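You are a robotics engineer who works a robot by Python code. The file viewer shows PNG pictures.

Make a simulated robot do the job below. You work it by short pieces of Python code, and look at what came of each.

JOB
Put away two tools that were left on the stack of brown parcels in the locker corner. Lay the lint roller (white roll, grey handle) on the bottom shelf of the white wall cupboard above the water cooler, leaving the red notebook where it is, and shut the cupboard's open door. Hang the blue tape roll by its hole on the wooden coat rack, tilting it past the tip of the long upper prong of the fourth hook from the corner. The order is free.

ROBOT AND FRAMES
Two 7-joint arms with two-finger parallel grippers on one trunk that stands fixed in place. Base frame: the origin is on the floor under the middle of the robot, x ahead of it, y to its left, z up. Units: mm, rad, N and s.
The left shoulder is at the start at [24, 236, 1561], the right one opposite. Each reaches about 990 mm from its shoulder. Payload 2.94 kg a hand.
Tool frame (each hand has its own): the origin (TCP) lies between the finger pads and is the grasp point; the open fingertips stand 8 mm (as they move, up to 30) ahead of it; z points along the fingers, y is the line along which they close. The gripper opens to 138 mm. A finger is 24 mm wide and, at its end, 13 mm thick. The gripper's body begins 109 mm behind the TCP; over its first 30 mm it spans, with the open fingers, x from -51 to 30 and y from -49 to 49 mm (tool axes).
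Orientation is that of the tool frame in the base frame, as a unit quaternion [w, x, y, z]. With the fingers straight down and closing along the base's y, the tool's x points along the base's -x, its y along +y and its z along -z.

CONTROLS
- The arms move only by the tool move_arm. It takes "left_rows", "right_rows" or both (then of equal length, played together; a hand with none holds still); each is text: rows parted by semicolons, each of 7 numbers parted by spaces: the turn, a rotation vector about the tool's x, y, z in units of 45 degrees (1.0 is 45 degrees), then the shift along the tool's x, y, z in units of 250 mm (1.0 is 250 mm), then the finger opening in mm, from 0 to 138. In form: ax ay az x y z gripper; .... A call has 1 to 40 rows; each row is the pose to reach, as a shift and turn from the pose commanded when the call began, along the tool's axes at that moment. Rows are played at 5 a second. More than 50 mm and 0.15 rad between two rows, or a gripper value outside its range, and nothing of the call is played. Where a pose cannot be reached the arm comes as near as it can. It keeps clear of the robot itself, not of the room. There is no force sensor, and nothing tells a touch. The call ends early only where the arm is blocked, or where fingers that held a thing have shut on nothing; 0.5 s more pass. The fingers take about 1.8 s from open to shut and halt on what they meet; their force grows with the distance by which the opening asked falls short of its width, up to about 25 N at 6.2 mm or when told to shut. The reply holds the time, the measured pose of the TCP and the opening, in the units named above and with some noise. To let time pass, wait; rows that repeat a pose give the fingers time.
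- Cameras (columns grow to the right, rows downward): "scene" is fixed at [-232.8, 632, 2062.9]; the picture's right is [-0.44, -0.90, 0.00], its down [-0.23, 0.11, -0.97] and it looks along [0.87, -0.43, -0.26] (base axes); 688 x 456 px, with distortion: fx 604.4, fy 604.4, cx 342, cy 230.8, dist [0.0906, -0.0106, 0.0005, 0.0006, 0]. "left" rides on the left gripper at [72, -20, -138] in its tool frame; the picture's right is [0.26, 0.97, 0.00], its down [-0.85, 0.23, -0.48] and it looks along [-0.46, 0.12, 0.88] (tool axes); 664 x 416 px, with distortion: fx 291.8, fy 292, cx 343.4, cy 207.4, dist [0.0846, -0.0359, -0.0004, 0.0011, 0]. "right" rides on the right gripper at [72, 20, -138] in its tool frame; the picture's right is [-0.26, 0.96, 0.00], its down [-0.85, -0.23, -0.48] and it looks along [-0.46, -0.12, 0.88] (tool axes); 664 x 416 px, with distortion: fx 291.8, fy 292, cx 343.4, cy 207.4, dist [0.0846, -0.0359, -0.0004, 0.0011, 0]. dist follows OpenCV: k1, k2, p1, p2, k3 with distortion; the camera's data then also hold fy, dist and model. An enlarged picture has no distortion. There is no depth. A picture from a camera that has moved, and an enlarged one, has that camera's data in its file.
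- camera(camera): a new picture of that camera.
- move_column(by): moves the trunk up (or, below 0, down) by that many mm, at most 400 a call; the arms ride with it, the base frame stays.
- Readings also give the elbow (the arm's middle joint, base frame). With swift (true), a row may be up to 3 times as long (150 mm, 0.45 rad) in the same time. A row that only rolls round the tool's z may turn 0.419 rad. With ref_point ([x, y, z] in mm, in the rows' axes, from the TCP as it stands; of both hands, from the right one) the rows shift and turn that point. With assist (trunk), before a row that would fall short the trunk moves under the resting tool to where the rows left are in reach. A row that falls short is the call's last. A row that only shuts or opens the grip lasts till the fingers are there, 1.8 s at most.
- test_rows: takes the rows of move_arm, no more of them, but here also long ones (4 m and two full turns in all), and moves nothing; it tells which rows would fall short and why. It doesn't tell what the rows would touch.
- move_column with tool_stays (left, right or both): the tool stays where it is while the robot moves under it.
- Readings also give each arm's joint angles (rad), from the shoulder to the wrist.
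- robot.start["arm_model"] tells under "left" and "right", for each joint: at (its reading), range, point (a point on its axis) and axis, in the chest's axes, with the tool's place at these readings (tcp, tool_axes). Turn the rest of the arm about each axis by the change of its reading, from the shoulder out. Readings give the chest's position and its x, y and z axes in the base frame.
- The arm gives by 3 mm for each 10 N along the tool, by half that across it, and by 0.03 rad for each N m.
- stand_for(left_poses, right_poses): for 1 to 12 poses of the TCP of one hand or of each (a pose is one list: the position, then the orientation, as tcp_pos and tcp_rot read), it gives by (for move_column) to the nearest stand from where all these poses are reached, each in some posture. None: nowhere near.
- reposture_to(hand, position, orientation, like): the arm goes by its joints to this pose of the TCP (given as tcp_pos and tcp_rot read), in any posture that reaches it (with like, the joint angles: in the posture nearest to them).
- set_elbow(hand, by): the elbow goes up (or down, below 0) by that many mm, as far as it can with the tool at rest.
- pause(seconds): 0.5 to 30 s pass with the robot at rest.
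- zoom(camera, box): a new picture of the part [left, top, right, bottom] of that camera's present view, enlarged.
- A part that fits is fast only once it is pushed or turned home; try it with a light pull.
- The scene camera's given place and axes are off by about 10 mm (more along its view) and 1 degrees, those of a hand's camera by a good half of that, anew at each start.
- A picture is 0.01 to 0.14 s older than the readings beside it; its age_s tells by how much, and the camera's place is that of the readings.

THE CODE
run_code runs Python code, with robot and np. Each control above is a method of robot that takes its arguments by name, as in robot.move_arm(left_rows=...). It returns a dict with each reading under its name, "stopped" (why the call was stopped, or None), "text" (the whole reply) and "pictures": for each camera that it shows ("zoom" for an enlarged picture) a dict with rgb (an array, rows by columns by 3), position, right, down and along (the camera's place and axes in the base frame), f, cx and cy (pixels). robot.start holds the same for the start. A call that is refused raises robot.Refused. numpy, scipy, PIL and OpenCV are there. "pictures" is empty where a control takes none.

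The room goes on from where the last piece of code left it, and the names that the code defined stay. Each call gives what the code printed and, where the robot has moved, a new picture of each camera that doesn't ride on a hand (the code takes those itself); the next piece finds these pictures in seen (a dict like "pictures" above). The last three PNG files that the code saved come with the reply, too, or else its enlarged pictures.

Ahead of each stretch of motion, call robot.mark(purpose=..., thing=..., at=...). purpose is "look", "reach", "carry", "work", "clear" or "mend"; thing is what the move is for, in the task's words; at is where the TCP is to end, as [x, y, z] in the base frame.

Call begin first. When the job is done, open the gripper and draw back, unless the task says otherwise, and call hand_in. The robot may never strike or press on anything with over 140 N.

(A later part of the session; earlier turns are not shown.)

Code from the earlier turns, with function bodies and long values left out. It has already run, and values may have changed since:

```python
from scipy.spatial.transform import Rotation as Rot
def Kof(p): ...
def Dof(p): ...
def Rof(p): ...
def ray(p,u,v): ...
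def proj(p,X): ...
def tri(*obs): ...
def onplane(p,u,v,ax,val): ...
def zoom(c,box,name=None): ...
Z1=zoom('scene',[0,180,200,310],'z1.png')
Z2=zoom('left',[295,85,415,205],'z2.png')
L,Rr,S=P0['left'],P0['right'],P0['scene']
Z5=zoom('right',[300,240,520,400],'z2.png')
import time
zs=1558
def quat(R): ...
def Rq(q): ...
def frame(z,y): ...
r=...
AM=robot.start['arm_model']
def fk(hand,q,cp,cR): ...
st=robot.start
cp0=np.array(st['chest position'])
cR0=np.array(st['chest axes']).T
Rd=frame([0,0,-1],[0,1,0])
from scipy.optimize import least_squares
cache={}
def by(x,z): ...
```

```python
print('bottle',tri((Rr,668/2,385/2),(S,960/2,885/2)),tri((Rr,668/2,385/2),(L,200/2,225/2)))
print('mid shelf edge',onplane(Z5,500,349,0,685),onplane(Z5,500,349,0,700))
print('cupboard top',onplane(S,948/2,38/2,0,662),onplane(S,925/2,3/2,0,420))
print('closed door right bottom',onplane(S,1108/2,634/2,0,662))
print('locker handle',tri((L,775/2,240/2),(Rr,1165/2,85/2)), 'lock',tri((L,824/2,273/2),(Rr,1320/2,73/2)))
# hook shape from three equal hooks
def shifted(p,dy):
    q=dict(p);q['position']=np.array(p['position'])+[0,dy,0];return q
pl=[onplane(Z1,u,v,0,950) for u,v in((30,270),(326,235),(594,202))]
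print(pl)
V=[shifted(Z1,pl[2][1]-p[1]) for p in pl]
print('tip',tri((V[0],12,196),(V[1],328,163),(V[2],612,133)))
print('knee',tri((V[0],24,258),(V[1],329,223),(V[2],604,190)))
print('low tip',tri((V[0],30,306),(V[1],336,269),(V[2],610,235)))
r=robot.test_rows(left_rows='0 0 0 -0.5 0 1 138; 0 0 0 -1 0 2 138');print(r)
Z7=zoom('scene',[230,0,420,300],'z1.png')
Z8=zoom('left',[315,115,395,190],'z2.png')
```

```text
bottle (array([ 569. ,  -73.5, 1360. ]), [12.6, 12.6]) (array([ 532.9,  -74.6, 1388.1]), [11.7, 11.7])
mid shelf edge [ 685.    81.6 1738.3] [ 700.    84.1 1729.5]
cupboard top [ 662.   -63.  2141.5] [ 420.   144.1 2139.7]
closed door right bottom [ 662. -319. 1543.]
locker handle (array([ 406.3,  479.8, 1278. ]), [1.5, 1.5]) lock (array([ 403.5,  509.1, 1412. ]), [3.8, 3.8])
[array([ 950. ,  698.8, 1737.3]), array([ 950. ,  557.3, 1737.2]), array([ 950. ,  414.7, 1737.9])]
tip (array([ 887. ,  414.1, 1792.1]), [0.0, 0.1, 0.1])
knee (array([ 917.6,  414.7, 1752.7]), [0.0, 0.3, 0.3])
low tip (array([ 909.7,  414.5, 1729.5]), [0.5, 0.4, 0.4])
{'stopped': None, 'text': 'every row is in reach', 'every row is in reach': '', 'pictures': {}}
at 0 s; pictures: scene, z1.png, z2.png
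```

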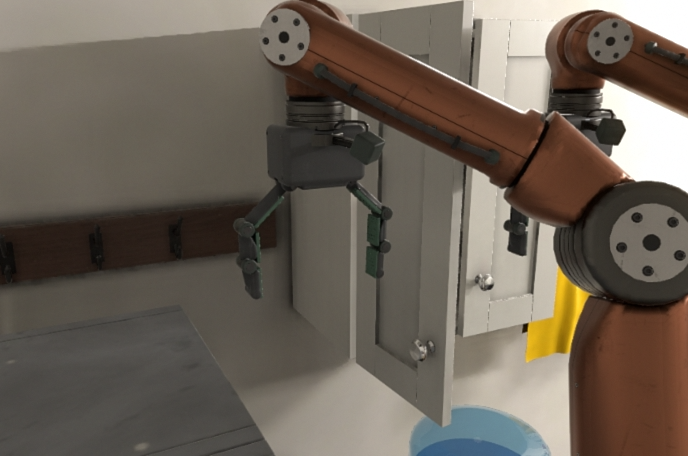

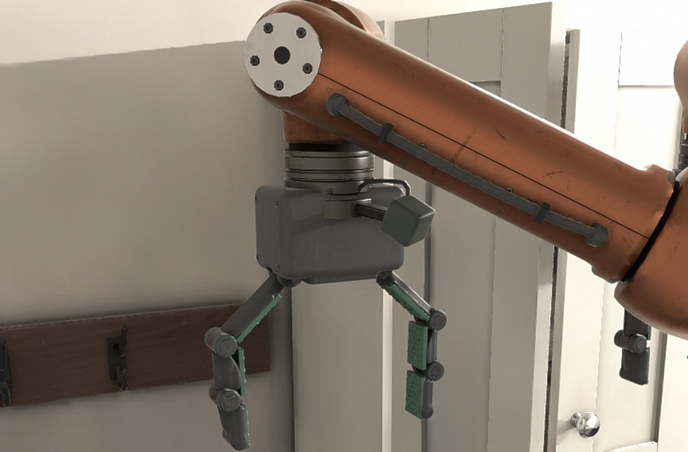

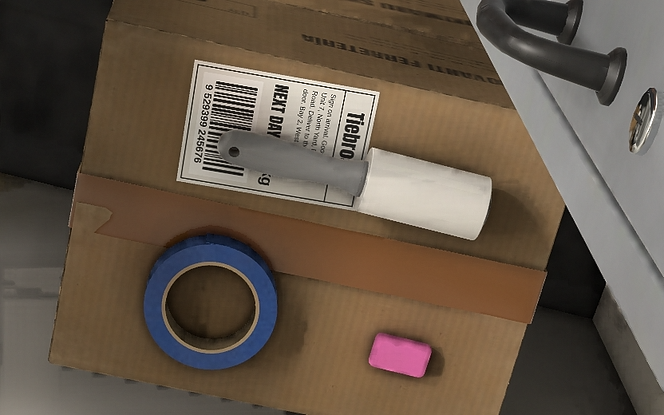

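```python
def rodr(a,t):
    K=np.array([[0,-a[2],a[1]],[a[2],0,-a[0]],[-a[1],a[0],0]]);return np.eye(3)+np.sin(t)*K+(1-np.cos(t))*K@K
ZM={h:fk(h,np.zeros(7),np.zeros(3),np.eye(3)) for h in('left','right')}
for h in ZM:
    u,s,vt=np.linalg.svd(ZM[h][1]);ZM[h]=(ZM[h][0],u@vt,ZM[h][2],ZM[h][3])
def FK(h,q,ch):
    cp,cR=ch;t0,R0,P,A=ZM[h];R=cR.copy();t=cp.copy();pts=np.zeros((7,3));axs=np.zeros((7,3))
    for i in range(7):
        p=R@P[i]+t;a=R@A[i];pts[i]=p;axs[i]=a;Q=rodr(a,q[i]);R=Q@R;t=Q@(t-p)+p
    return R@t0+t,R@R0,pts,axs
LIM=np.array(AM['left']['range'])
def chest(by):
    dx=np.interp(-by,[0,320,400,500,600,691],[0,0,38,92,141,175]);a=np.interp(-by,[0,320,691],[0,0,0.5])
    return np.array([dx,1.4,1520+by]),rodr([0,1,0],a)
def jac(h,q,ch):
    p,R,pts,axs=FK(h,q,ch);return p,R,np.vstack([np.cross(axs,p-pts).T,axs.T*250]),pts,axs
def IK(h,q,ch,p,R,it=60):
    q=np.array(q,float)
    for k in range(it):
        pc,Rc,J,_,_=jac(h,q,ch);e=np.r_[p-pc,250*Rot.from_matrix(R@Rc.T).as_rotvec()]
        if np.linalg.norm(e)<0.2:break
        W=np.ones(7)
        for _ in range(3):
            Jw=J*W;dq=W*(Jw.T@np.linalg.solve(Jw@Jw.T+np.eye(6)*100,e))
            bad=((q<=LIM[:,0]+1e-6)&(dq<0))|((q>=LIM[:,1]-1e-6)&(dq>0))
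            if not bad.any():break
            W[bad]=0
        dq*=min(1,0.4/np.abs(dq).max());q=np.clip(q+dq,LIM[:,0],LIM[:,1])
    return q,np.linalg.norm(e)
def spheres(h,q,ch,w=60,held=None):
    p,R,pts,axs=FK(h,q,ch);S=[];N=[]
    def add(n,c,r):S.append([*c,r]);N.append(n)
    for t in np.linspace(0,1,7):add('upper',pts[1]+(pts[3]-pts[1])*t,62)
    fe=pts[4]+axs[4]*((pts[5]-pts[4])@axs[4])
    for t in np.linspace(0,1,7):add('fore',pts[4]+(fe-pts[4])*t,46-12*t)
    add('wrist',pts[5],44);add('wrist',pts[6],38)
    for x in(-22,5):
        for y in(-26,26):
            for z in(-130,-150):add('body',p+R@[x,y,z],31)
    add('cam',p+R@[80,-22 if h=='left' else 22,-150],26)
    for s in(-1,1):
        for z in(12,-15,-45):add('finger',p+R@[0,s*(w/2+8),z],14)
    if held is not None:
        for c in held:add('held',p+R@np.array(c[:3]),c[3])
    return np.array(S),N
BOX=dict(locker=[-600,452,505,1000,0,1800],lhandle=[390,425,468,505,1220,1360],lhandle2=[90,125,468,505,1220,1360],wall=[960,1100,-2000,2000,0,3000],
 side=[675,970,137,160,1540,2142],bottom=[675,970,-335,160,1540,1558],mid=[680,970,-335,160,1735,1755],cdoor=[657,678,-335,-88,1540,2142],cknob=[625,660,-140,-105,1640,1675],
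 cooler=[423,760,-248,65,0,955],parcels=[590,930,285,740,0,577],board=[520,950,-1700,-250,0,900],notebook=[716,925,-100,51,1558,1572])
HINGE=np.array([672.,150.]);door_ang=[np.arctan2(127-150,419-672)]
def dbox(C,b):
    lo=np.array(b[0::2]);hi=np.array(b[1::2]);d=np.maximum(lo-C,C-hi);return np.linalg.norm(np.maximum(d,0),axis=1)+np.minimum(d.max(1),0)
def dists(S,skip=()):
    C=S[:,:3];out={}
    for n,b in BOX.items():out[n]=dbox(C,b)-S[:,3]
    a=door_ang[0];u=np.array([np.cos(a),np.sin(a)]);v=np.array([u[1],-u[0]])
    Cl=np.column_stack([(C[:,:2]-HINGE)@u,(C[:,:2]-HINGE)@v,C[:,2]])
    out['door']=dbox(Cl,[0,256,-11,11,1540,2142])-S[:,3];out['knob']=dbox(Cl,[205,248,0,50,1643,1682])-S[:,3]
    d=np.column_stack([np.hypot(C[:,0]-580,C[:,1]+85)-145,C[:,2]-1410]);out['bottle']=np.linalg.norm(np.maximum(d,0),axis=1)+np.minimum(d.max(1),0)-S[:,3]
    for s in skip:out.pop(s)
    return out
def clear(h,q,ch,w=60,held=None,skip=(),noparts=()):
    S,N=spheres(h,q,ch,w,held);m=np.array([n not in noparts for n in N]);S=S[m];N=np.array(N)[m];D=dists(S,skip);k=min(D,key=lambda n:D[n].min());return round(float(D[k].min())),k,str(N[int(D[k].argmin())])
def allsol(h,ch,p,R,n=60,seed=0):
    rs=np.random.RandomState(seed);out=[]
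    for i in range(n):
        q,e=IK(h,rs.uniform(LIM[:,0],LIM[:,1]),ch,np.array(p,float),R)
        if e<0.5 and all(np.abs(q-o).max()>0.25 for o in out):out.append(q)
    return sorted(out,key=lambda q:(q[5]>0,q[2]))
def marg(q):return round(float(np.minimum(q-LIM[:,0],LIM[:,1]-q).min()),2)
np.set_printoptions(suppress=True,linewidth=160)
th=np.radians(55)
for sy in(1,-1):
    print('pick sy',sy);R=frame([0,np.sin(th),-np.cos(th)],[-sy,0,0])
    for q in allsol('left',chest(-500),[677,485,607],R):print(q.round(2),marg(q),FK('left',q,chest(-500))[2][3].round(),clear('left',q,chest(-500),noparts=['finger']))
    for b in(0,-100):
        print('place sy',sy,b);R=rodr([0,0,1],0.12)@frame([np.sin(th),0,-np.cos(th)],[0,sy,0])
        for q in allsol('left',chest(b),[770,82,1590],R):print(q.round(2),marg(q),FK('left',q,chest(b))[2][3].round(),clear('left',q,chest(b),noparts=['finger']))
```

```text
217. 707.] (25, 'parcels', 'cam')
[ 0.87 -0.13  0.59  1.13 -1.31 -1.41  1.42] 0.27 [346. 175. 721.] (25, 'parcels', 'cam')
[ 1.01 -0.26  0.97  1.13 -1.61 -1.21  1.4 ] 0.14 [364. 125. 751.] (23, 'cooler', 'upper')
[ 1.13 -0.32  1.23  1.14 -1.8  -1.08  1.42] 0.08 [378. 100. 777.] (-5, 'cooler', 'upper')
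[ 1.69 -0.27  2.37  1.28 -2.86 -0.61  1.87] 0.0 [447.  64. 917.] (-63, 'cooler', 'upper')
[ 1.79  0.73 -2.39  1.13 -1.7   1.3  -0.68] 0.17 [ 496.  357. 1039.] (25, 'parcels', 'cam')
[ 1.49  0.9  -1.73  1.17 -2.19  1.63 -0.79] 0.38 [459. 431. 976.] (12, 'locker', 'upper')
[ 1.07  0.86 -0.91  1.27 -2.79  1.91 -1.1 ] 0.07 [402. 460. 869.] (-17, 'locker', 'upper')
[ 0.74  0.49 -0.13  1.42  2.67  1.94 -1.66] 0.06 [339. 385. 739.] (25, 'parcels', 'cam')
[ 0.81 -0.11  0.61  1.53  1.91  1.47 -2.09] 0.29 [332. 188. 708.] (25, 'parcels', 'cam')
[ 1.29 -0.39  1.45  1.56  1.41  0.92 -2.14] 0.02 [391.  67. 815.] (-30, 'cooler', 'upper')
[ 1.89 -0.04  2.5   1.34  0.06  0.55 -1.35] 0.06 [ 489.  111. 1005.] (6, 'cooler', 'upper')
place sy 1 0
[ 2.56  0.5  -2.56  1.65  1.54 -0.51  1.76] 0.0 [ 257.  205. 1858.] (-36, 'door', 'fore')
[ 2.16  0.79 -1.89  1.65  1.2  -1.06  1.6 ] 0.68 [ 330.  329. 1771.] (-35, 'door', 'fore')
[ 1.57  0.66 -1.    1.59  0.74 -1.59  1.24] 0.41 [ 402.  339. 1588.] (-45, 'door', 'fore')
[ 1.34 -0.16  0.08  1.35 -0.39 -1.72  0.35] 0.24 [ 376.  102. 1443.] (9, 'side', 'body')
[ 1.46 -0.39  0.51  1.3  -0.74 -1.56  0.12] 0.01 [ 340.   28. 1468.] (9, 'side', 'body')
[ 2.5   0.53 -2.54  1.26 -1.09  0.59 -2.06] 0.02 [ 274.  223. 1845.] (-47, 'door', 'fore')
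[ 2.4   0.63 -2.3   1.25 -1.35  0.75 -1.98] 0.27 [ 294.  260. 1827.] (-40, 'door', 'fore')
[ 2.23  0.73 -1.95  1.25 -1.63  0.96 -1.96] 0.62 [ 322.  304. 1790.] (-48, 'door', 'fore')
[ 1.97  0.78 -1.47  1.26 -1.94  1.22 -2.02] 0.79 [ 358.  339. 1724.] (-37, 'door', 'fore')
[ 1.68  0.7  -0.94  1.29 -2.29  1.48 -2.18] 0.52 [ 392.  344. 1635.] (-34, 'door', 'fore')
[ 1.5   0.56 -0.57  1.33 -2.59  1.65 -2.36] 0.28 [ 409.  320. 1564.] (-38, 'door', 'fore')
[ 1.4   0.41 -0.3   1.37 -2.84  1.75 -2.53] 0.02 [ 414.  284. 1513.] (-40, 'door', 'fore')
[ 1.3  -0.02  0.22  1.49  2.84  1.79 -3.  ] 0.0 [ 394.  160. 1441.] (-51, 'door', 'fore')
[ 1.37 -0.3   0.57  1.56  2.5   1.66  3.  ] 0.0 [ 359.   68. 1443.] (-27, 'door', 'fore')
[ 2.56 -0.4   2.56  1.65  1.71  0.66  2.43] 0.0 [ 219.  -49. 1714.] (-11, 'door', 'fore')
place sy 1 -100
code9:29: RuntimeWarning: divide by zero encountered in scalar divide
  dq*=min(1,0.4/np.abs(dq).max());q=np.clip(q+dq,LIM[:,0],LIM[:,1])
[ 2.65  0.46 -2.56  1.44  2.04 -0.59  1.27] 0.0 [ 228.  185. 1774.] (-16, 'door', 'fore')
[ 2.24  0.77 -1.8   1.47  1.38 -1.13  1.37] 0.73 [ 314.  314. 1696.] (-45, 'door', 'fore')
[ 1.8   0.68 -1.07  1.43  0.93 -1.57  1.17] 0.44 [ 387.  321. 1570.] (-49, 'door', 'fore')
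[ 1.56 -0.02  0.04  1.19 -0.21 -1.8   0.42] 0.21 [ 397.  123. 1433.] (3, 'door', 'fore')
[ 1.62 -0.16  0.3   1.15 -0.48 -1.72  0.27] 0.24 [ 379.   78. 1439.] (9, 'side', 'body')
[ 1.71 -0.29  0.6   1.11 -0.73 -1.62  0.14] 0.11 [ 356.   37. 1456.] (9, 'side', 'body')
[ 1.84 -0.38  0.92  1.08 -0.96 -1.5   0.05] 0.02 [ 332.    7. 1479.] (9, 'side', 'body')
[ 2.56  0.55 -2.57  1.09 -0.83  0.72 -2.36] 0.0 [ 256.  224. 1760.] (-48, 'door', 'fore')
[ 2.41  0.67 -2.16  1.06 -1.26  0.93 -2.23] 0.41 [ 287.  271. 1733.] (-43, 'door', 'fore')
[ 2.07  0.74 -1.41  1.06 -1.84  1.29 -2.22] 0.72 [ 345.  316. 1656.] (-34, 'door', 'fore')
[ 1.91  0.71 -1.07  1.08 -2.1   1.45 -2.28] 0.56 [ 370.  319. 1611.] (-37, 'door', 'fore')
[ 1.76  0.61 -0.72  1.11 -2.38  1.6  -2.39] 0.4 [ 393.  307. 1561.] (-39, 'door', 'fore')
[ 1.6   0.39 -0.22  1.18 -2.85  1.78 -2.64] 0.01 [ 414.  257. 1489.] (-40, 'door', 'fore')
[ 1.54  0.06  0.27  1.3   2.86  1.83 -3.  ] 0.0 [ 408.  160. 1435.] (-51, 'door', 'fore')
[ 1.62 -0.21  0.68  1.38  2.44  1.71  3.  ] 0.0 [ 376.   72. 1433.] (-27, 'door', 'fore')
[ 1.76 -0.36  0.98  1.42  2.22  1.58  2.86] 0.04 [ 345.   21. 1455.] (-25, 'door', 'fore')
[ 2.63 -0.23  2.54  1.46  1.36  0.74  2.66] 0.02 [ 214.  -10. 1673.] (-20, 'door', 'fore')
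pick sy -1
[ 1.79  0.77 -2.43  1.54  1.32 -1.34 -0.28] 0.13 [ 491.  371. 1046.] (56, 'parcels', 'body')
[ 1.32  0.95 -1.64  1.51  0.85 -1.78 -0.52] 0.23 [429. 460. 934.] (-17, 'locker', 'upper')
[ 0.95  0.8  -1.02  1.41  0.36 -1.97 -0.86] 0.04 [377. 452. 824.] (-9, 'locker', 'upper')
[ 0.77  0.55 -0.56  1.3  -0.15 -1.96 -1.21] 0.05 [345. 392. 747.] (51, 'locker', 'upper')
[ 0.73  0.29 -0.17  1.21 -0.6  -1.82 -1.47] 0.19 [332. 316. 710.] (56, 'parcels', 'body')
[ 0.75  0.11  0.12  1.16 -0.9  -1.67 -1.6 ] 0.34 [333. 257. 703.] (56, 'parcels', 'body')
[ 0.92 -0.19  0.75  1.13 -1.44 -1.33 -1.74] 0.21 [353. 152. 732.] (50, 'cooler', 'upper')
[ 1.03 -0.28  1.02  1.14 -1.65 -1.18 -1.74] 0.13 [366. 119. 756.] (17, 'cooler', 'upper')
[ 1.59 -0.31  2.16  1.24 -2.6  -0.68 -1.42] 0.09 [433.  61. 888.] (-66, 'cooler', 'upper')
[ 1.74  0.78 -2.26  1.14 -1.81  1.37  2.45] 0.3 [ 489.  375. 1029.] (56, 'parcels', 'body')
[ 1.03  0.84 -0.83  1.28 -2.86  1.93  1.99] 0.0 [395. 458. 857.] (-15, 'locker', 'upper')
[ 0.77  0.55 -0.22  1.4   2.77  1.97  1.56] 0.04 [345. 403. 753.] (40, 'locker', 'upper')
[0.71 0.27 0.13 1.48 2.35 1.82 1.28] 0.19 [326. 319. 706.] (56, 'parcels', 'body')
[ 0.81 -0.11  0.61  1.53  1.91  1.47  1.05] 0.29 [332. 187. 708.] (56, 'parcels', 'body')
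[ 0.98 -0.29  0.96  1.55  1.68  1.22  0.99] 0.12 [353. 119. 746.] (26, 'cooler', 'upper')
[ 1.84 -0.15  2.34  1.41  0.39  0.53  1.56] 0.22 [475.  86. 978.] (-30, 'cooler', 'upper')
[ 1.9  -0.03  2.53  1.33 -0.    0.56  1.84] 0.03 [ 491.  116. 1010.] (13, 'cooler', 'upper')
place sy -1 0
[ 2.33  0.72 -2.15  1.65  1.31 -0.87 -1.47] 0.42 [ 303.  295. 1813.] (-40, 'door', 'fore')
[ 2.03  0.81 -1.71  1.64  1.12 -1.18 -1.59] 0.83 [ 348.  345. 1738.] (-35, 'door', 'fore')
[ 1.63  0.7  -1.11  1.6   0.82 -1.53 -1.84] 0.47 [ 395.  348. 1613.] (-39, 'door', 'fore')
[ 1.42  0.48 -0.72  1.54  0.5  -1.73 -2.1 ] 0.28 [ 413.  299. 1523.] (-37, 'door', 'fore')
[ 1.31  0.03 -0.17  1.41 -0.11 -1.79 -2.59] 0.22 [ 396.  164. 1445.] (-33, 'mid', 'cam')
[ 1.37 -0.25  0.23  1.33 -0.52 -1.67 -2.89] 0.11 [ 363.   72. 1449.] (-33, 'mid', 'cam')
[ 2.48  0.56 -2.49  1.25 -1.15  0.63  1.11] 0.08 [ 279.  232. 1842.] (-44, 'door', 'fore')
[ 1.78  0.75 -1.13  1.28 -2.16  1.39  1.03] 0.61 [ 381.  347. 1667.] (-33, 'mid', 'cam')
[ 1.6   0.65 -0.79  1.31 -2.4   1.56  0.9 ] 0.45 [ 400.  337. 1606.] (-36, 'door', 'fore')
[ 1.39  0.4  -0.29  1.38 -2.85  1.75  0.6 ] 0.01 [ 414.  282. 1511.] (-40, 'door', 'fore')
[ 1.33 -0.18  0.42  1.54  2.63  1.72 -0.03] 0.22 [ 375.  105. 1438.] (-33, 'mid', 'cam')
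[ 1.43 -0.39  0.72  1.58  2.39  1.59 -0.23] 0.01 [ 344.   38. 1455.] (-33, 'mid', 'cam')
[ 2.56 -0.4   2.56  1.65  1.71  0.66 -0.71] 0.0 [ 219.  -48. 1714.] (-33, 'mid', 'cam')
place sy -1 -100
[ 2.65  0.46 -2.56  1.44  2.04 -0.59 -1.87] 0.0 [ 228.  185. 1774.] (-33, 'mid', 'cam')
[ 2.47  0.68 -2.18  1.47  1.63 -0.87 -1.75] 0.38 [ 270.  267. 1748.] (-42, 'door', 'fore')
[ 2.21  0.78 -1.75  1.47  1.35 -1.17 -1.78] 0.76 [ 320.  318. 1689.] (-44, 'door', 'fore')
[ 1.84  0.7  -1.14  1.43  0.98 -1.53 -1.94] 0.48 [ 381.  325. 1583.] (-50, 'door', 'fore')
[ 1.67  0.56 -0.82  1.39  0.73 -1.7  -2.1 ] 0.31 [ 405.  295. 1522.] (-36, 'door', 'fore')
[ 1.55  0.04 -0.05  1.21 -0.11 -1.82 -2.66] 0.19 [ 403.  142. 1434.] (-33, 'mid', 'cam')
[ 1.65 -0.21  0.41  1.13 -0.57 -1.69 -2.92] 0.08 [ 371.   62. 1444.] (-33, 'mid', 'cam')
[ 2.48  0.63 -2.33  1.07 -1.09  0.84  0.87] 0.24 [ 274.  253. 1746.] (-46, 'door', 'fore')
[ 1.6   0.39 -0.22  1.18 -2.86  1.78  0.5 ] 0.0 [ 414.  256. 1488.] (-40, 'door', 'fore')
[ 1.55 -0.03  0.4   1.33  2.72  1.81  0.04] 0.15 [ 400.  131. 1429.] (-43, 'door', 'fore')
[ 1.64 -0.25  0.74  1.39  2.39  1.69 -0.17] 0.15 [ 370.   60. 1436.] (-33, 'mid', 'cam')
[ 1.8  -0.39  1.07  1.43  2.16  1.53 -0.32] 0.01 [ 336.   10. 1463.] (-33, 'mid', 'cam')
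[ 2.64 -0.22  2.56  1.45  1.34  0.72 -0.48] 0.0 [ 213.   -8. 1677.] (-33, 'mid', 'cam')
at 0 s; pictures: none, as the robot has not moved
```

```python
import warnings;warnings.filterwarnings('ignore')
qL0=np.array(st['left_joint angles']);qR0=np.array(st['right_joint angles'])
def jpath(h,qa,qb,ch,w=60,held=None,n=21,show=False):
    pa=FK(h,qa,ch)[0];pb=FK(h,qb,ch)[0];u=(pb-pa)/np.linalg.norm(pb-pa);worst=(999,);dev=0;low=1e9
    for t in np.linspace(0,1,n):
        q=qa+(qb-qa)*t;p,R,pts,_=FK(h,q,ch);c=clear(h,q,ch,w,held);s=np.clip((p-pa)@u,0,np.linalg.norm(pb-pa));d=np.linalg.norm(p-pa-u*s);dev=max(dev,d);low=min(low,p[2])
        if show:print(round(t,2),p.round(),R[:,2].round(2),pts[3].round(),c,round(d))
        if c[0]<worst[0]:worst=c
    return worst,round(dev),round(min(pa[2],pb[2])-low)
th=np.radians(55);Rpick=frame([0,np.sin(th),-np.cos(th)],[-1,0,0])
q,e=IK('left',[0.6,0.0,0.3,1.2,-1.0,-1.5,1.5],chest(0),np.array([640,420,1220.]),Rpick);print(q.round(2),e)
print(jpath('left',qL0,q,chest(0),138,show=True,n=11))
```

```text
[ 0.78 -0.06  0.23  1.05 -1.1  -1.74  1.42] 0.003094180336613567
0.0 [ 360.  361. 1839.] [-0.  0. -1.] [ 113.  175. 1921.] (58, 'locker', 'finger') 0
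0.1 [ 385.  517. 1821.] [-0.12  0.47 -0.87] [ 189.  170. 1893.] (34, 'locker', 'finger') 153
0.2 [ 381.  631. 1873.] [-0.31  0.82 -0.48] [ 258.  169. 1850.] (-13, 'locker', 'finger') 273
0.3 [ 408.  673. 1967.] [-0.34  0.94  0.07] [ 317.  170. 1795.] (42, 'door', 'upper') 340
0.4 [ 501.  644. 2040.] [-0.12  0.83  0.55] [ 364.  174. 1728.] (2, 'door', 'upper') 374
0.5 [ 646.  577. 2031.] [0.3  0.62 0.72] [ 396.  179. 1653.] (-37, 'knob', 'upper') 406
0.6 [ 788.  508. 1917.] [0.71 0.45 0.54] [ 411.  185. 1573.] (-15, 'door', 'upper') 444
0.7 [ 870.  463. 1725.] [0.9  0.42 0.11] [ 410.  190. 1491.] (10, 'door', 'upper') 424
0.8 [ 863.  444. 1512.] [ 0.79  0.51 -0.34] [ 391.  194. 1411.] (41, 'wall', 'finger') 326
0.9 [ 775.  437. 1335.] [ 0.43  0.68 -0.59] [ 356.  196. 1336.] (72, 'door', 'wrist') 171
1.0 [ 640.  420. 1220.] [ 0.    0.82 -0.57] [ 306.  195. 1271.] (79, 'bottle', 'fore') 0
((-37, 'knob', 'upper'), 444, 0)
at 0 s; pictures: none, as the robot has not moved
```

```python
from scipy.optimize import minimize
def selfd(S,N,ch):
    C=(S[:,:3]-ch[0])@ch[1];d1=dbox(C,[-130,130,-170,170,-500,90])-S[:,3];d2=np.linalg.norm(C-[20,0,230],axis=1)-100-S[:,3]
    m=np.array([n!='upper' for n in N]);m[5:7]=True
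    return np.minimum(d1,d2)[m]
def trajopt(h,qa,qb,ch,nv,w=60,held=None,margin=45,sub=6,init=None,wj=60,skip=(),free_end=None,nfev=40):
    def unpack(x):return [qa]+list(x.reshape(-1,7))+[qb]
    def resid(x):
        Q=unpack(x);r=[];prev=None
        for a,b in zip(Q[:-1],Q[1:]):
            r+=list((b-a)*wj*np.array([1.5,1.5,1,1.5,.6,1,.5]))
            for t in np.linspace(0,1,sub+1)[(0 if prev is None else 1):]:
                q=a+(b-a)*t;S,N=spheres(h,q,ch,w,held);p,R,_,_=FK(h,q,ch)
                D=np.min(list(dists(S,skip).values()),axis=0);r+=list(4*np.maximum(0,margin-D));r+=list(4*np.maximum(0,15-selfd(S,N,ch)))
                if prev is not None:r+=list(p-prev[0])+list(120*Rot.from_matrix(R@prev[1].T).as_rotvec())
                prev=(p,R)
        return np.array(r)
    x0=np.concatenate([qa+(qb-qa)*(i+1)/(nv+1) for i in range(nv)]) if init is None else np.ravel(init)
    lo=np.tile(LIM[:,0]+.12,nv);hi=np.tile(LIM[:,1]-.12,nv)
    f=least_squares(resid,np.clip(x0,lo+1e-3,hi-1e-3),bounds=(lo,hi),max_nfev=nfev);return unpack(f.x),f.cost
t=time.time()
for b,z in((-300,900),(-500,700)):
    ch=chest(b);qb,e=IK('left',[0.7,0.0,0.3,1.2,-1.0,-1.5,1.5],ch,np.array([660,420.,z]),Rpick)
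    Q,c=trajopt('left',qL0,qb,ch,1,w=138,nfev=25);print(b,c,[q.round(2) for q in Q])
    for a,bb in zip(Q[:-1],Q[1:]):print(jpath('left',a,bb,ch,138,show=True,n=6))
print(time.time()-t)
```

```text
-300 120600.89828627635 [array([2.95, 0.35, 2.15, 1.22, 0.32, 2.01, 2.25]), array([ 1.85,  0.1 ,  2.45,  1.42,  0.48, -0.71,  0.63]), array([ 0.83, -0.05,  0.25,  0.91, -1.09, -1.69,  1.51])]
0.0 [ 360.  361. 1539.] [-0.  0. -1.] [ 113.  175. 1621.] (53, 'locker', 'finger') 0
0.2 [ 508.  453. 1464.] [ 0.12  0.39 -0.91] [ 196.  164. 1588.] (59, 'locker', 'body') 64
0.4 [ 638.  523. 1396.] [ 0.28  0.66 -0.69] [ 271.  159. 1537.] (57, 'door', 'fore') 112
0.6 [ 747.  557. 1324.] [ 0.48  0.78 -0.41] [ 332.  158. 1471.] (48, 'door', 'upper') 124
0.8 [ 820.  549. 1239.] [ 0.69  0.71 -0.14] [ 378.  161. 1393.] (63, 'wall', 'finger') 87
1.0 [ 844.  504. 1140.] [0.86 0.51 0.08] [ 404.  166. 1307.] (52, 'wall', 'finger') 0
((48, 'door', 'upper'), 124, 0)
0.0 [ 844.  504. 1140.] [0.86 0.51 0.08] [ 404.  166. 1307.] (52, 'wall', 'finger') 0
0.2 [ 863.  505. 1158.] [0.98 0.19 0.09] [ 413.  184. 1241.] (55, 'wall', 'finger') 26
0.4 [ 861.  466. 1095.] [ 0.96 -0.06 -0.28] [ 408.  196. 1174.] (53, 'wall', 'finger') 51
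0.6 [814. 444. 992.] [ 0.68  0.02 -0.73] [ 392.  202. 1109.] (69, 'wall', 'finger') 70
0.8 [735. 443. 919.] [ 0.27  0.4  -0.88] [ 362.  202. 1045.] (113, 'cooler', 'upper') 48
1.0 [660. 420. 900.] [ 0.    0.82 -0.57] [318. 197. 984.] (76, 'cooler', 'fore') 0
((52, 'wall', 'finger'), 70, 0)
-500 96568.29809713543 [array([2.95, 0.35, 2.15, 1.22, 0.32, 2.01, 2.25]), array([ 1.85,  0.06,  2.09,  1.2 , -0.77,  0.6 ,  1.49]), array([ 0.82, -0.07,  0.22,  1.38, -1.14, -1.78,  1.31])]
0.0 [ 518.  361. 1243.] [-0.24  0.   -0.97] [ 298.  175. 1382.] (78, 'locker', 'finger') 0
0.2 [ 550.  462. 1173.] [-0.42  0.4  -0.81] [ 370.  162. 1330.] (94, 'locker', 'finger') 40
0.4 [ 579.  552. 1137.] [-0.51  0.72 -0.48] [ 429.  154. 1264.] (65, 'locker', 'finger') 81
0.6 [ 630.  615. 1107.] [-0.4   0.91 -0.09] [ 473.  151. 1185.] (53, 'bottle', 'upper') 97
0.8 [ 700.  650. 1047.] [-0.11  0.98  0.16] [ 498.  152. 1099.] (44, 'bottle', 'upper') 74
1.0 [761. 660. 930.] [0.24 0.95 0.18] [ 503.  155. 1011.] (44, 'cooler', 'upper') 0
((44, 'bottle', 'upper'), 97, 0)
0.0 [761. 660. 930.] [0.24 0.95 0.18] [ 503.  155. 1011.] (44, 'cooler', 'upper') 0
0.2 [818. 678. 937.] [0.55 0.83 0.11] [495. 170. 943.] (43, 'cooler', 'upper') 61
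0.4 [851. 646. 900.] [ 0.68  0.72 -0.13] [475. 181. 879.] (54, 'cooler', 'upper') 96
0.6 [836. 586. 830.] [ 0.6   0.69 -0.42] [443. 187. 817.] (57, 'wall', 'finger') 109
0.8 [769. 511. 757.] [ 0.33  0.74 -0.59] [397. 190. 761.] (65, 'cooler', 'upper') 77
1.0 [660. 420. 700.] [ 0.    0.82 -0.57] [340. 188. 713.] (69, 'cooler', 'fore') 0
((43, 'cooler', 'upper'), 109, 0)
2.4855217933654785
at 0 s; pictures: none, as the robot has not moved
```

```python
th=np.radians(55)
ax_t=Rpick.T@np.array([0,1,0.])
held=[[*(np.array([0,0,14.])+ax_t*s),r] for s,r in((-75,15),(-40,15),(0,15),(35,15),(70,28),(100,28),(135,28))]
def placeR(yaw,lean,pitch,th=th):
    return rodr([0,0,1],np.radians(yaw))@rodr([0,1,0],np.radians(pitch))@rodr([1,0,0],np.radians(lean))@frame([np.sin(th),0,-np.cos(th)],[0,1,0])
for b in(0,-100):
  for lean in(15,25):
    ch=chest(b);R=placeR(6,lean,2);p=np.array([778,86,1592.])-14*R[:,2];print('b',b,'lean',lean)
    for q in allsol('left',ch,p,R,n=80):
        c=clear('left',q,ch,noparts=['finger'])
        if c[0]>-10:print(q.round(2),marg(q),FK('left',q,ch)[2][3].round(),c,clear('left',q,ch,noparts=['finger','body','cam']))
ch=chest(0)
R=placeR(14,25,-15);qb,e=IK('left',[1.0,-0.1,0.5,1.8,-0.6,-1.6,0.3],ch,np.array([540,30,1610.]),R);print(qb.round(2),e,clear('left',qb,ch,30,held),FK('left',qb,ch)[2].round())
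qa,e=IK('left',[0.7,0.0,0.3,1.2,-1.0,-1.5,1.5],ch,np.array([640,420,1230.]),placeR(80,0,-10));print(qa.round(2),e)
Q,c=trajopt('left',qa,qb,ch,5,w=30,held=held,sub=3,margin=40)
for q in Q:
    p,R,pts,_=FK('left',q,ch);print(q.round(2),p.round(),(R@ax_t).round(2),R[:,2].round(2),pts[3].round(),pts[5].round(),clear('left',q,ch,30,held))
```

```text
b 0 lean 15
[ 2.58  0.39 -2.56  1.55  1.78 -0.65  1.38] 0.0 [ 253.  165. 1853.] (-9, 'door', 'fore') (-9, 'door', 'fore')
[ 1.39 -0.11 -0.02  1.25 -0.41 -1.78  0.23] 0.22 [ 384.  109. 1463.] (-1, 'mid', 'body') (16, 'door', 'fore')
[ 1.49 -0.36  0.43  1.19 -0.82 -1.6   0.01] 0.04 [ 347.   33. 1479.] (-1, 'mid', 'body') (34, 'mid', 'wrist')
[ 1.4  -0.24  0.45  1.48  2.42  1.72  2.89] 0.11 [ 369.   80. 1458.] (-1, 'mid', 'body') (0, 'door', 'fore')
[ 2.58 -0.37  2.57  1.55  1.33  0.63  2.54] 0.0 [ 215.  -44. 1726.] (-1, 'mid', 'body') (12, 'door', 'fore')
b 0 lean 25
[ 1.39 -0.12 -0.07  1.19 -0.49 -1.77  0.13] 0.23 [ 382.  104. 1464.] (0, 'mid', 'body') (23, 'door', 'upper')
[ 1.47 -0.35  0.35  1.14 -0.87 -1.6  -0.05] 0.05 [ 348.   37. 1474.] (0, 'mid', 'body') (35, 'mid', 'wrist')
[ 1.43 -0.35  0.53  1.47  2.21  1.63  2.72] 0.06 [ 351.   46. 1461.] (0, 'mid', 'body') (32, 'door', 'fore')
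[ 2.57 -0.4   2.54  1.49  1.14  0.61  2.61] 0.0 [ 215.  -49. 1717.] (0, 'mid', 'body') (35, 'door', 'fore')
b -100 lean 15
[ 1.62  0.02 -0.08  1.07 -0.21 -1.84  0.28] 0.17 [ 398.  126. 1458.] (-1, 'mid', 'body') (2, 'door', 'fore')
[ 1.69 -0.17  0.31  1.   -0.61 -1.72  0.1 ] 0.23 [ 373.   68. 1462.] (-1, 'mid', 'body') (34, 'mid', 'wrist')
[ 1.76 -0.27  0.56  0.97 -0.82 -1.64  0.01] 0.14 [ 356.   39. 1472.] (-1, 'mid', 'body') (34, 'mid', 'wrist')
[ 1.85 -0.34  0.85  0.95 -1.05 -1.53 -0.05] 0.06 [ 336.   14. 1489.] (-1, 'mid', 'body') (34, 'mid', 'wrist')
[ 2.48 -0.33  2.37  0.96 -2.17 -0.95 -0.03] 0.08 [ 246.  -24. 1623.] (-1, 'mid', 'body') (34, 'mid', 'wrist')
[ 1.74 -0.3   0.82  1.31  2.16  1.64  2.76] 0.1 [ 356.   37. 1461.] (-1, 'mid', 'body') (8, 'door', 'fore')
[ 2.51 -0.35  2.24  1.35  1.32  0.93  2.64] 0.05 [ 234.  -30. 1627.] (-1, 'mid', 'body') (10, 'door', 'fore')
[ 2.63 -0.21  2.53  1.32  1.03  0.77  2.74] 0.04 [ 217.   -5. 1677.] (-1, 'mid', 'body') (8, 'door', 'fore')
b -100 lean 25
[ 1.63  0.01 -0.14  1.02 -0.27 -1.83  0.18] 0.17 [ 396.  120. 1460.] (0, 'mid', 'body') (13, 'door', 'fore')
[ 1.71 -0.23  0.38  0.93 -0.78 -1.67 -0.03] 0.17 [ 364.   50. 1463.] (0, 'mid', 'body') (35, 'mid', 'wrist')
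[ 1.8  -0.32  0.69  0.91 -1.04 -1.55 -0.1 ] 0.08 [ 343.   21. 1477.] (0, 'mid', 'body') (35, 'mid', 'wrist')
[ 2.48 -0.34  2.45  0.94 -2.38 -0.91 -0.02] 0.06 [ 243.  -28. 1618.] (0, 'mid', 'body') (35, 'mid', 'wrist')
[ 1.63 -0.11  0.39  1.23  2.42  1.79  2.84] 0.16 [ 388.   98. 1450.] (-4, 'door', 'fore') (-4, 'door', 'fore')
[ 1.73 -0.31  0.77  1.28  2.08  1.62  2.68] 0.09 [ 353.   33. 1457.] (0, 'mid', 'body') (34, 'door', 'fore')
[ 2.53 -0.35  2.29  1.29  1.12  0.87  2.65] 0.06 [ 229.  -31. 1631.] (0, 'mid', 'body') (34, 'door', 'fore')
[ 2.62 -0.23  2.53  1.25  0.85  0.77  2.78] 0.04 [ 218.   -9. 1671.] (0, 'mid', 'body') (34, 'door', 'fore')
[ 1.1  -0.4  -0.41  1.75 -1.09 -2.    0.06] 0.000890884212812964 (41, 'side', 'held') [[  20.  176. 1520.]
 [  39.  247. 1531.]
 [ 115.  189. 1473.]
 [ 300.   37. 1361.]
 [ 329.  -34. 1447.]
 [ 324.  -88. 1684.]
 [ 370.  -63. 1669.]]
[ 0.64 -0.07  0.11  1.19 -1.2  -1.61  1.34] 0.10587715224969539
[ 0.64 -0.07  0.11  1.19 -1.2  -1.61  1.34] [ 640.  420. 1230.] [0.17 0.97 0.17] [ 0.16  0.89 -0.42] [ 268.  201. 1235.] [ 599.  191. 1339.] (69, 'bottle', 'fore')
[ 0.4   0.05 -0.32  1.85 -1.03 -1.71  1.09] [ 575.  336. 1327.] [0.48 0.84 0.26] [ 0.53  0.78 -0.33] [ 198.  245. 1187.] [ 439.  135. 1412.] (41, 'bottle', 'fore')
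[ 0.46  0.13 -0.85  2.2  -1.16 -1.88  1.13] [ 483.  176. 1430.] [0.63 0.61 0.48] [ 0.83  0.55 -0.08] [ 209.  262. 1192.] [ 269.   36. 1450.] (51, 'door', 'body')
[ 0.62 -0.18 -0.75  2.08 -1.09 -1.88  1.92] [ 511.   81. 1479.] [ 0.53  0.85 -0.01] [ 0.89  0.41 -0.21] [ 238.  139. 1229.] [ 282.  -25. 1533.] (36, 'door', 'held')
[ 0.68 -0.27 -0.78  2.09 -0.88 -1.88  1.88] [ 510.   -8. 1491.] [ 0.74  0.67 -0.09] [ 0.95  0.14 -0.28] [ 240.  102. 1248.] [ 266.  -43. 1564.] (40, 'bottle', 'held')
[ 0.71 -0.28 -0.89  1.98 -1.1  -1.81  1.42] [ 491.  -30. 1528.] [0.73 0.58 0.36] [ 0.97  0.24 -0.07] [ 244.   96. 1254.] [ 242.  -92. 1546.] (47, 'bottom', 'held')
[ 1.1  -0.4  -0.41  1.75 -1.09 -2.    0.06] [ 540.   30. 1610.] [0.94 0.23 0.26] [ 0.84  0.46 -0.29] [ 300.   37. 1361.] [ 324.  -88. 1684.] (41, 'side', 'held')
at 0 s; pictures: none, as the robot has not moved
```

```python
th=np.radians(62);Rpick=frame([0,np.sin(th),-np.cos(th)],[-1,0,0]);ax_t=Rpick.T@np.array([0,1,0.])
held=[[*(np.array([0,0,14.])+ax_t*s),r] for s,r in((-50,15),(0,15),(45,15),(90,28),(120,28),(150,28))]
for b in(-100,-200,-300):
  for name,R,g in(('pre',placeR(10,20,-8,th),[490,40,1605.]),('end',placeR(8,20,1,th),[755,82,1590.])):
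    ch=chest(b);p=np.array(g)-14*R[:,2];print('b',b,name)
    for q in allsol('left',ch,p,R,n=120):
        c=clear('left',q,ch,noparts=['finger','body','cam'])
        if c[0]>10:print('  ',q.round(2),marg(q),FK('left',q,ch)[2][3].round(),c,round(selfd(*spheres('left',q,ch),ch).min()))
    print(clear('left',q,ch,noparts=['finger','upper','fore']))
def rowtxt(p0,R0,poses):
    out=[]
    for p,R,w in poses:
        rv=Rot.from_matrix(R0.T@R).as_rotvec()/(np.pi/4);d=R0.T@(np.array(p)-p0)/250
        out.append(' '.join(f'{x:.5f}' for x in(*rv,*d))+f' {w:.1f}')
    return '; '.join(out)
pR=np.array(st['right_tcp_pos']);RR=Rq(st['right_tcp_rot'])
for tgt in([150,0,1838],[0,0,1838],[0,0,1750],[150,0,1650],[200,0,1450]):
    print(tgt,robot.test_rows(right_rows=rowtxt(pR,RR,[(pR+(np.array(tgt)-pR)*t,RR,138) for t in np.linspace(.1,1,10)]))['text'])
```

```text
b -100 pre
   [ 2.96  0.7  -2.06  2.26  1.55 -1.34  1.84] 0.0 [ 101.  250. 1829.] (151, 'door', 'wrist') 46
   [ 2.62  0.8  -1.7   2.26  1.43 -1.7   1.81] 0.25 [ 205.  296. 1787.] (147, 'locker', 'upper') 64
   [ 2.31  0.78 -1.38  2.26  1.31 -2.    1.76] 0.01 [ 287.  308. 1726.] (100, 'knob', 'fore') 67
   [ 2.94  0.67 -2.05  1.86 -1.51  1.35 -1.67] 0.02 [ 109.  240. 1828.] (151, 'door', 'wrist') 92
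   [ 2.73  0.75 -1.79  1.87 -1.66  1.58 -1.68] 0.23 [ 174.  272. 1805.] (144, 'door', 'fore') 92
   [ 2.36  0.76 -1.32  1.88 -1.91  1.96 -1.76] 0.05 [ 276.  296. 1738.] (87, 'door', 'fore') 92
(85, 'door', 'body')
b -100 end
   [ 2.7   0.43 -2.53  1.57  1.7  -0.76  1.35] 0.03 [ 214.  170. 1780.] (16, 'door', 'fore') 92
   [ 1.5  -0.05 -0.1   1.27 -0.4  -1.82  0.19] 0.19 [ 393.  115. 1408.] (36, 'door', 'fore') 142
   [ 1.62 -0.37  0.46  1.19 -0.92 -1.58 -0.07] 0.03 [ 342.   19. 1418.] (45, 'bottle', 'fore') 100
   [ 1.58 -0.36  0.62  1.53  2.19  1.61  2.71] 0.04 [ 347.   28. 1404.] (22, 'door', 'fore') 104
   [ 2.72 -0.37  2.56  1.55  1.2   0.59  2.57] 0.0 [ 177.  -50. 1651.] (24, 'door', 'fore') -26
(34, 'mid', 'body')
b -200 pre
   [ 2.76  0.83 -1.73  2.05  1.52 -1.65  1.56] 0.21 [ 158.  300. 1707.] (143, 'locker', 'upper') 81
   [ 2.41  0.81 -1.31  2.04  1.34 -1.99  1.51] 0.01 [ 258.  310. 1650.] (116, 'knob', 'fore') 87
   [ 2.93  0.76 -1.95  1.65 -1.49  1.47 -1.96] 0.04 [ 109.  269. 1726.] (151, 'door', 'wrist') 128
   [ 2.51  0.8  -1.35  1.66 -1.85  1.89 -2.  ] 0.11 [ 230.  299. 1672.] (118, 'door', 'fore') 128
(85, 'door', 'body')
b -200 end
   [ 2.74  0.38 -2.56  1.29  2.04 -0.84  0.96] 0.01 [ 200.  151. 1683.] (34, 'door', 'fore') 74
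   [ 1.76  0.07 -0.16  1.04 -0.19 -1.83  0.25] 0.17 [ 393.  128. 1411.] (24, 'door', 'fore') 142
   [ 1.78 -0.06  0.1   0.98 -0.47 -1.76  0.12] 0.24 [ 378.   88. 1407.] (39, 'bottle', 'fore') 130
   [ 1.88 -0.24  0.54  0.92 -0.88 -1.61 -0.03] 0.17 [ 347.   35. 1416.] (44, 'bottle', 'fore') 104
   [ 1.99 -0.32  0.87  0.9  -1.14 -1.49 -0.1 ] 0.08 [ 323.    8. 1432.] (59, 'bottle', 'fore') 84
   [ 2.5  -0.35  2.16  0.91 -2.1  -1.01 -0.07] 0.05 [ 234.  -30. 1527.] (69, 'cknob', 'fore') 26
   [ 2.64 -0.26  2.57  0.96 -2.48 -0.86  0.04] 0.0 [ 210.  -19. 1566.] (70, 'door', 'wrist') 1
   [ 1.91 -0.31  0.89  1.29  2.04  1.56  2.69] 0.09 [ 337.   19. 1410.] (22, 'door', 'fore') 95
   [ 2.5  -0.39  2.    1.32  1.39  1.01  2.6 ] 0.01 [ 226.  -39. 1521.] (23, 'door', 'fore') 21
   [ 2.67 -0.27  2.35  1.29  1.09  0.83  2.69] 0.13 [ 197.  -21. 1574.] (22, 'door', 'fore') -11
   [ 2.75 -0.16  2.56  1.25  0.83  0.74  2.81] 0.01 [ 185.    3. 1609.] (21, 'door', 'fore') -17
(34, 'mid', 'body')
b -300 pre
   [ 2.96  0.77 -1.9   1.76  1.67 -1.52  1.29] 0.01 [  96.  273. 1629.] (151, 'door', 'wrist') 117
   [ 2.63  0.8  -1.45  1.76  1.43 -1.86  1.28] 0.15 [ 197.  294. 1591.] (149, 'locker', 'upper') 132
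   [ 2.93  0.74 -1.9   1.36 -1.47  1.54 -2.23] 0.03 [ 107.  264. 1627.] (151, 'door', 'wrist') 130
   [ 2.63  0.77 -1.38  1.36 -1.83  1.86 -2.26] 0.15 [ 197.  283. 1593.] (138, 'door', 'fore') 162
(85, 'door', 'body')
b -300 end
   [ 2.64  0.35 -2.43  0.82  2.14 -1.1   0.63] 0.14 [ 232.  142. 1562.] (34, 'door', 'fore') 83
   [ 2.09  0.16 -0.28  0.59  0.05 -1.68  0.28] 0.32 [ 345.  120. 1432.] (12, 'door', 'fore') 126
   [ 2.15  0.01  0.32  0.45 -0.54 -1.58  0.15] 0.41 [ 324.   82. 1438.] (45, 'door', 'fore') 113
   [ 2.2  -0.03  0.61  0.41 -0.82 -1.52  0.11] 0.37 [ 313.   72. 1445.] (56, 'door', 'fore') 107
   [ 2.26 -0.07  1.    0.37 -1.18 -1.45  0.09] 0.34 [ 302.   64. 1454.] (67, 'door', 'fore') 95
   [ 2.33 -0.08  1.43  0.36 -1.58 -1.37  0.08] 0.32 [ 292.   59. 1463.] (70, 'door', 'wrist') 84
   [ 2.42 -0.08  1.93  0.38 -2.06 -1.28  0.09] 0.32 [ 279.   53. 1474.] (70, 'door', 'wrist') 71
   [ 2.5  -0.06  2.36  0.43 -2.46 -1.19  0.13] 0.2 [ 264.   51. 1486.] (70, 'door', 'wrist') 59
   [ 2.23 -0.13  1.19  0.86  1.84  1.47  2.79] 0.21 [ 309.   51. 1432.] (21, 'door', 'fore') 99
   [ 2.35 -0.16  1.5   0.87  1.59  1.35  2.77] 0.23 [ 283.   35. 1451.] (21, 'door', 'fore') 72
   [ 2.46 -0.14  1.8   0.86  1.34  1.23  2.79] 0.22 [ 259.   32. 1475.] (21, 'door', 'fore') 50
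   [ 2.58 -0.07  2.15  0.82  1.02  1.11  2.86] 0.14 [ 236.   44. 1507.] (21, 'door', 'fore') 36
   [2.64 0.01 2.39 0.77 0.75 1.05 2.95] 0.05 [ 227.   63. 1528.] (19, 'door', 'fore') 37
(34, 'mid', 'body')
[150, 0, 1838] right hand would fall short: row 9, 10 (row 9: joint 5, 6 at its end (1 is at the shoulder); short by 21.0 mm and 0.017 rad; no clear posture reaches the last pose from here; it does with the tool turned by [0.192, 0.192, 0.0] rad about the base axes; with assist the robot looks for a place from which the rows are in reach)
[0, 0, 1838] right hand would fall short: row 5, 6, 7, 8, 9, 10 (row 5: joint 5, 6 at its end (1 is at the shoulder); short by 12.0 mm and 0.017 rad; no clear posture reaches the last pose from here; with assist the robot looks for a place from which the rows are in reach)
[0, 0, 1750] right hand would fall short: row 5, 6, 7, 8, 9, 10 (row 5: the arm would meet the robot's body; short by 9.0 mm and 0.0 rad; no clear posture reaches the last pose from here; it does with the tool turned by [0.0, 0.524, 0.0] rad about the base axes; with assist the robot looks for a place from which the rows are in reach)
[150, 0, 1650] every row is in reach
[200, 0, 1450] every row is in reach
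at 0 s; pictures: scene
```

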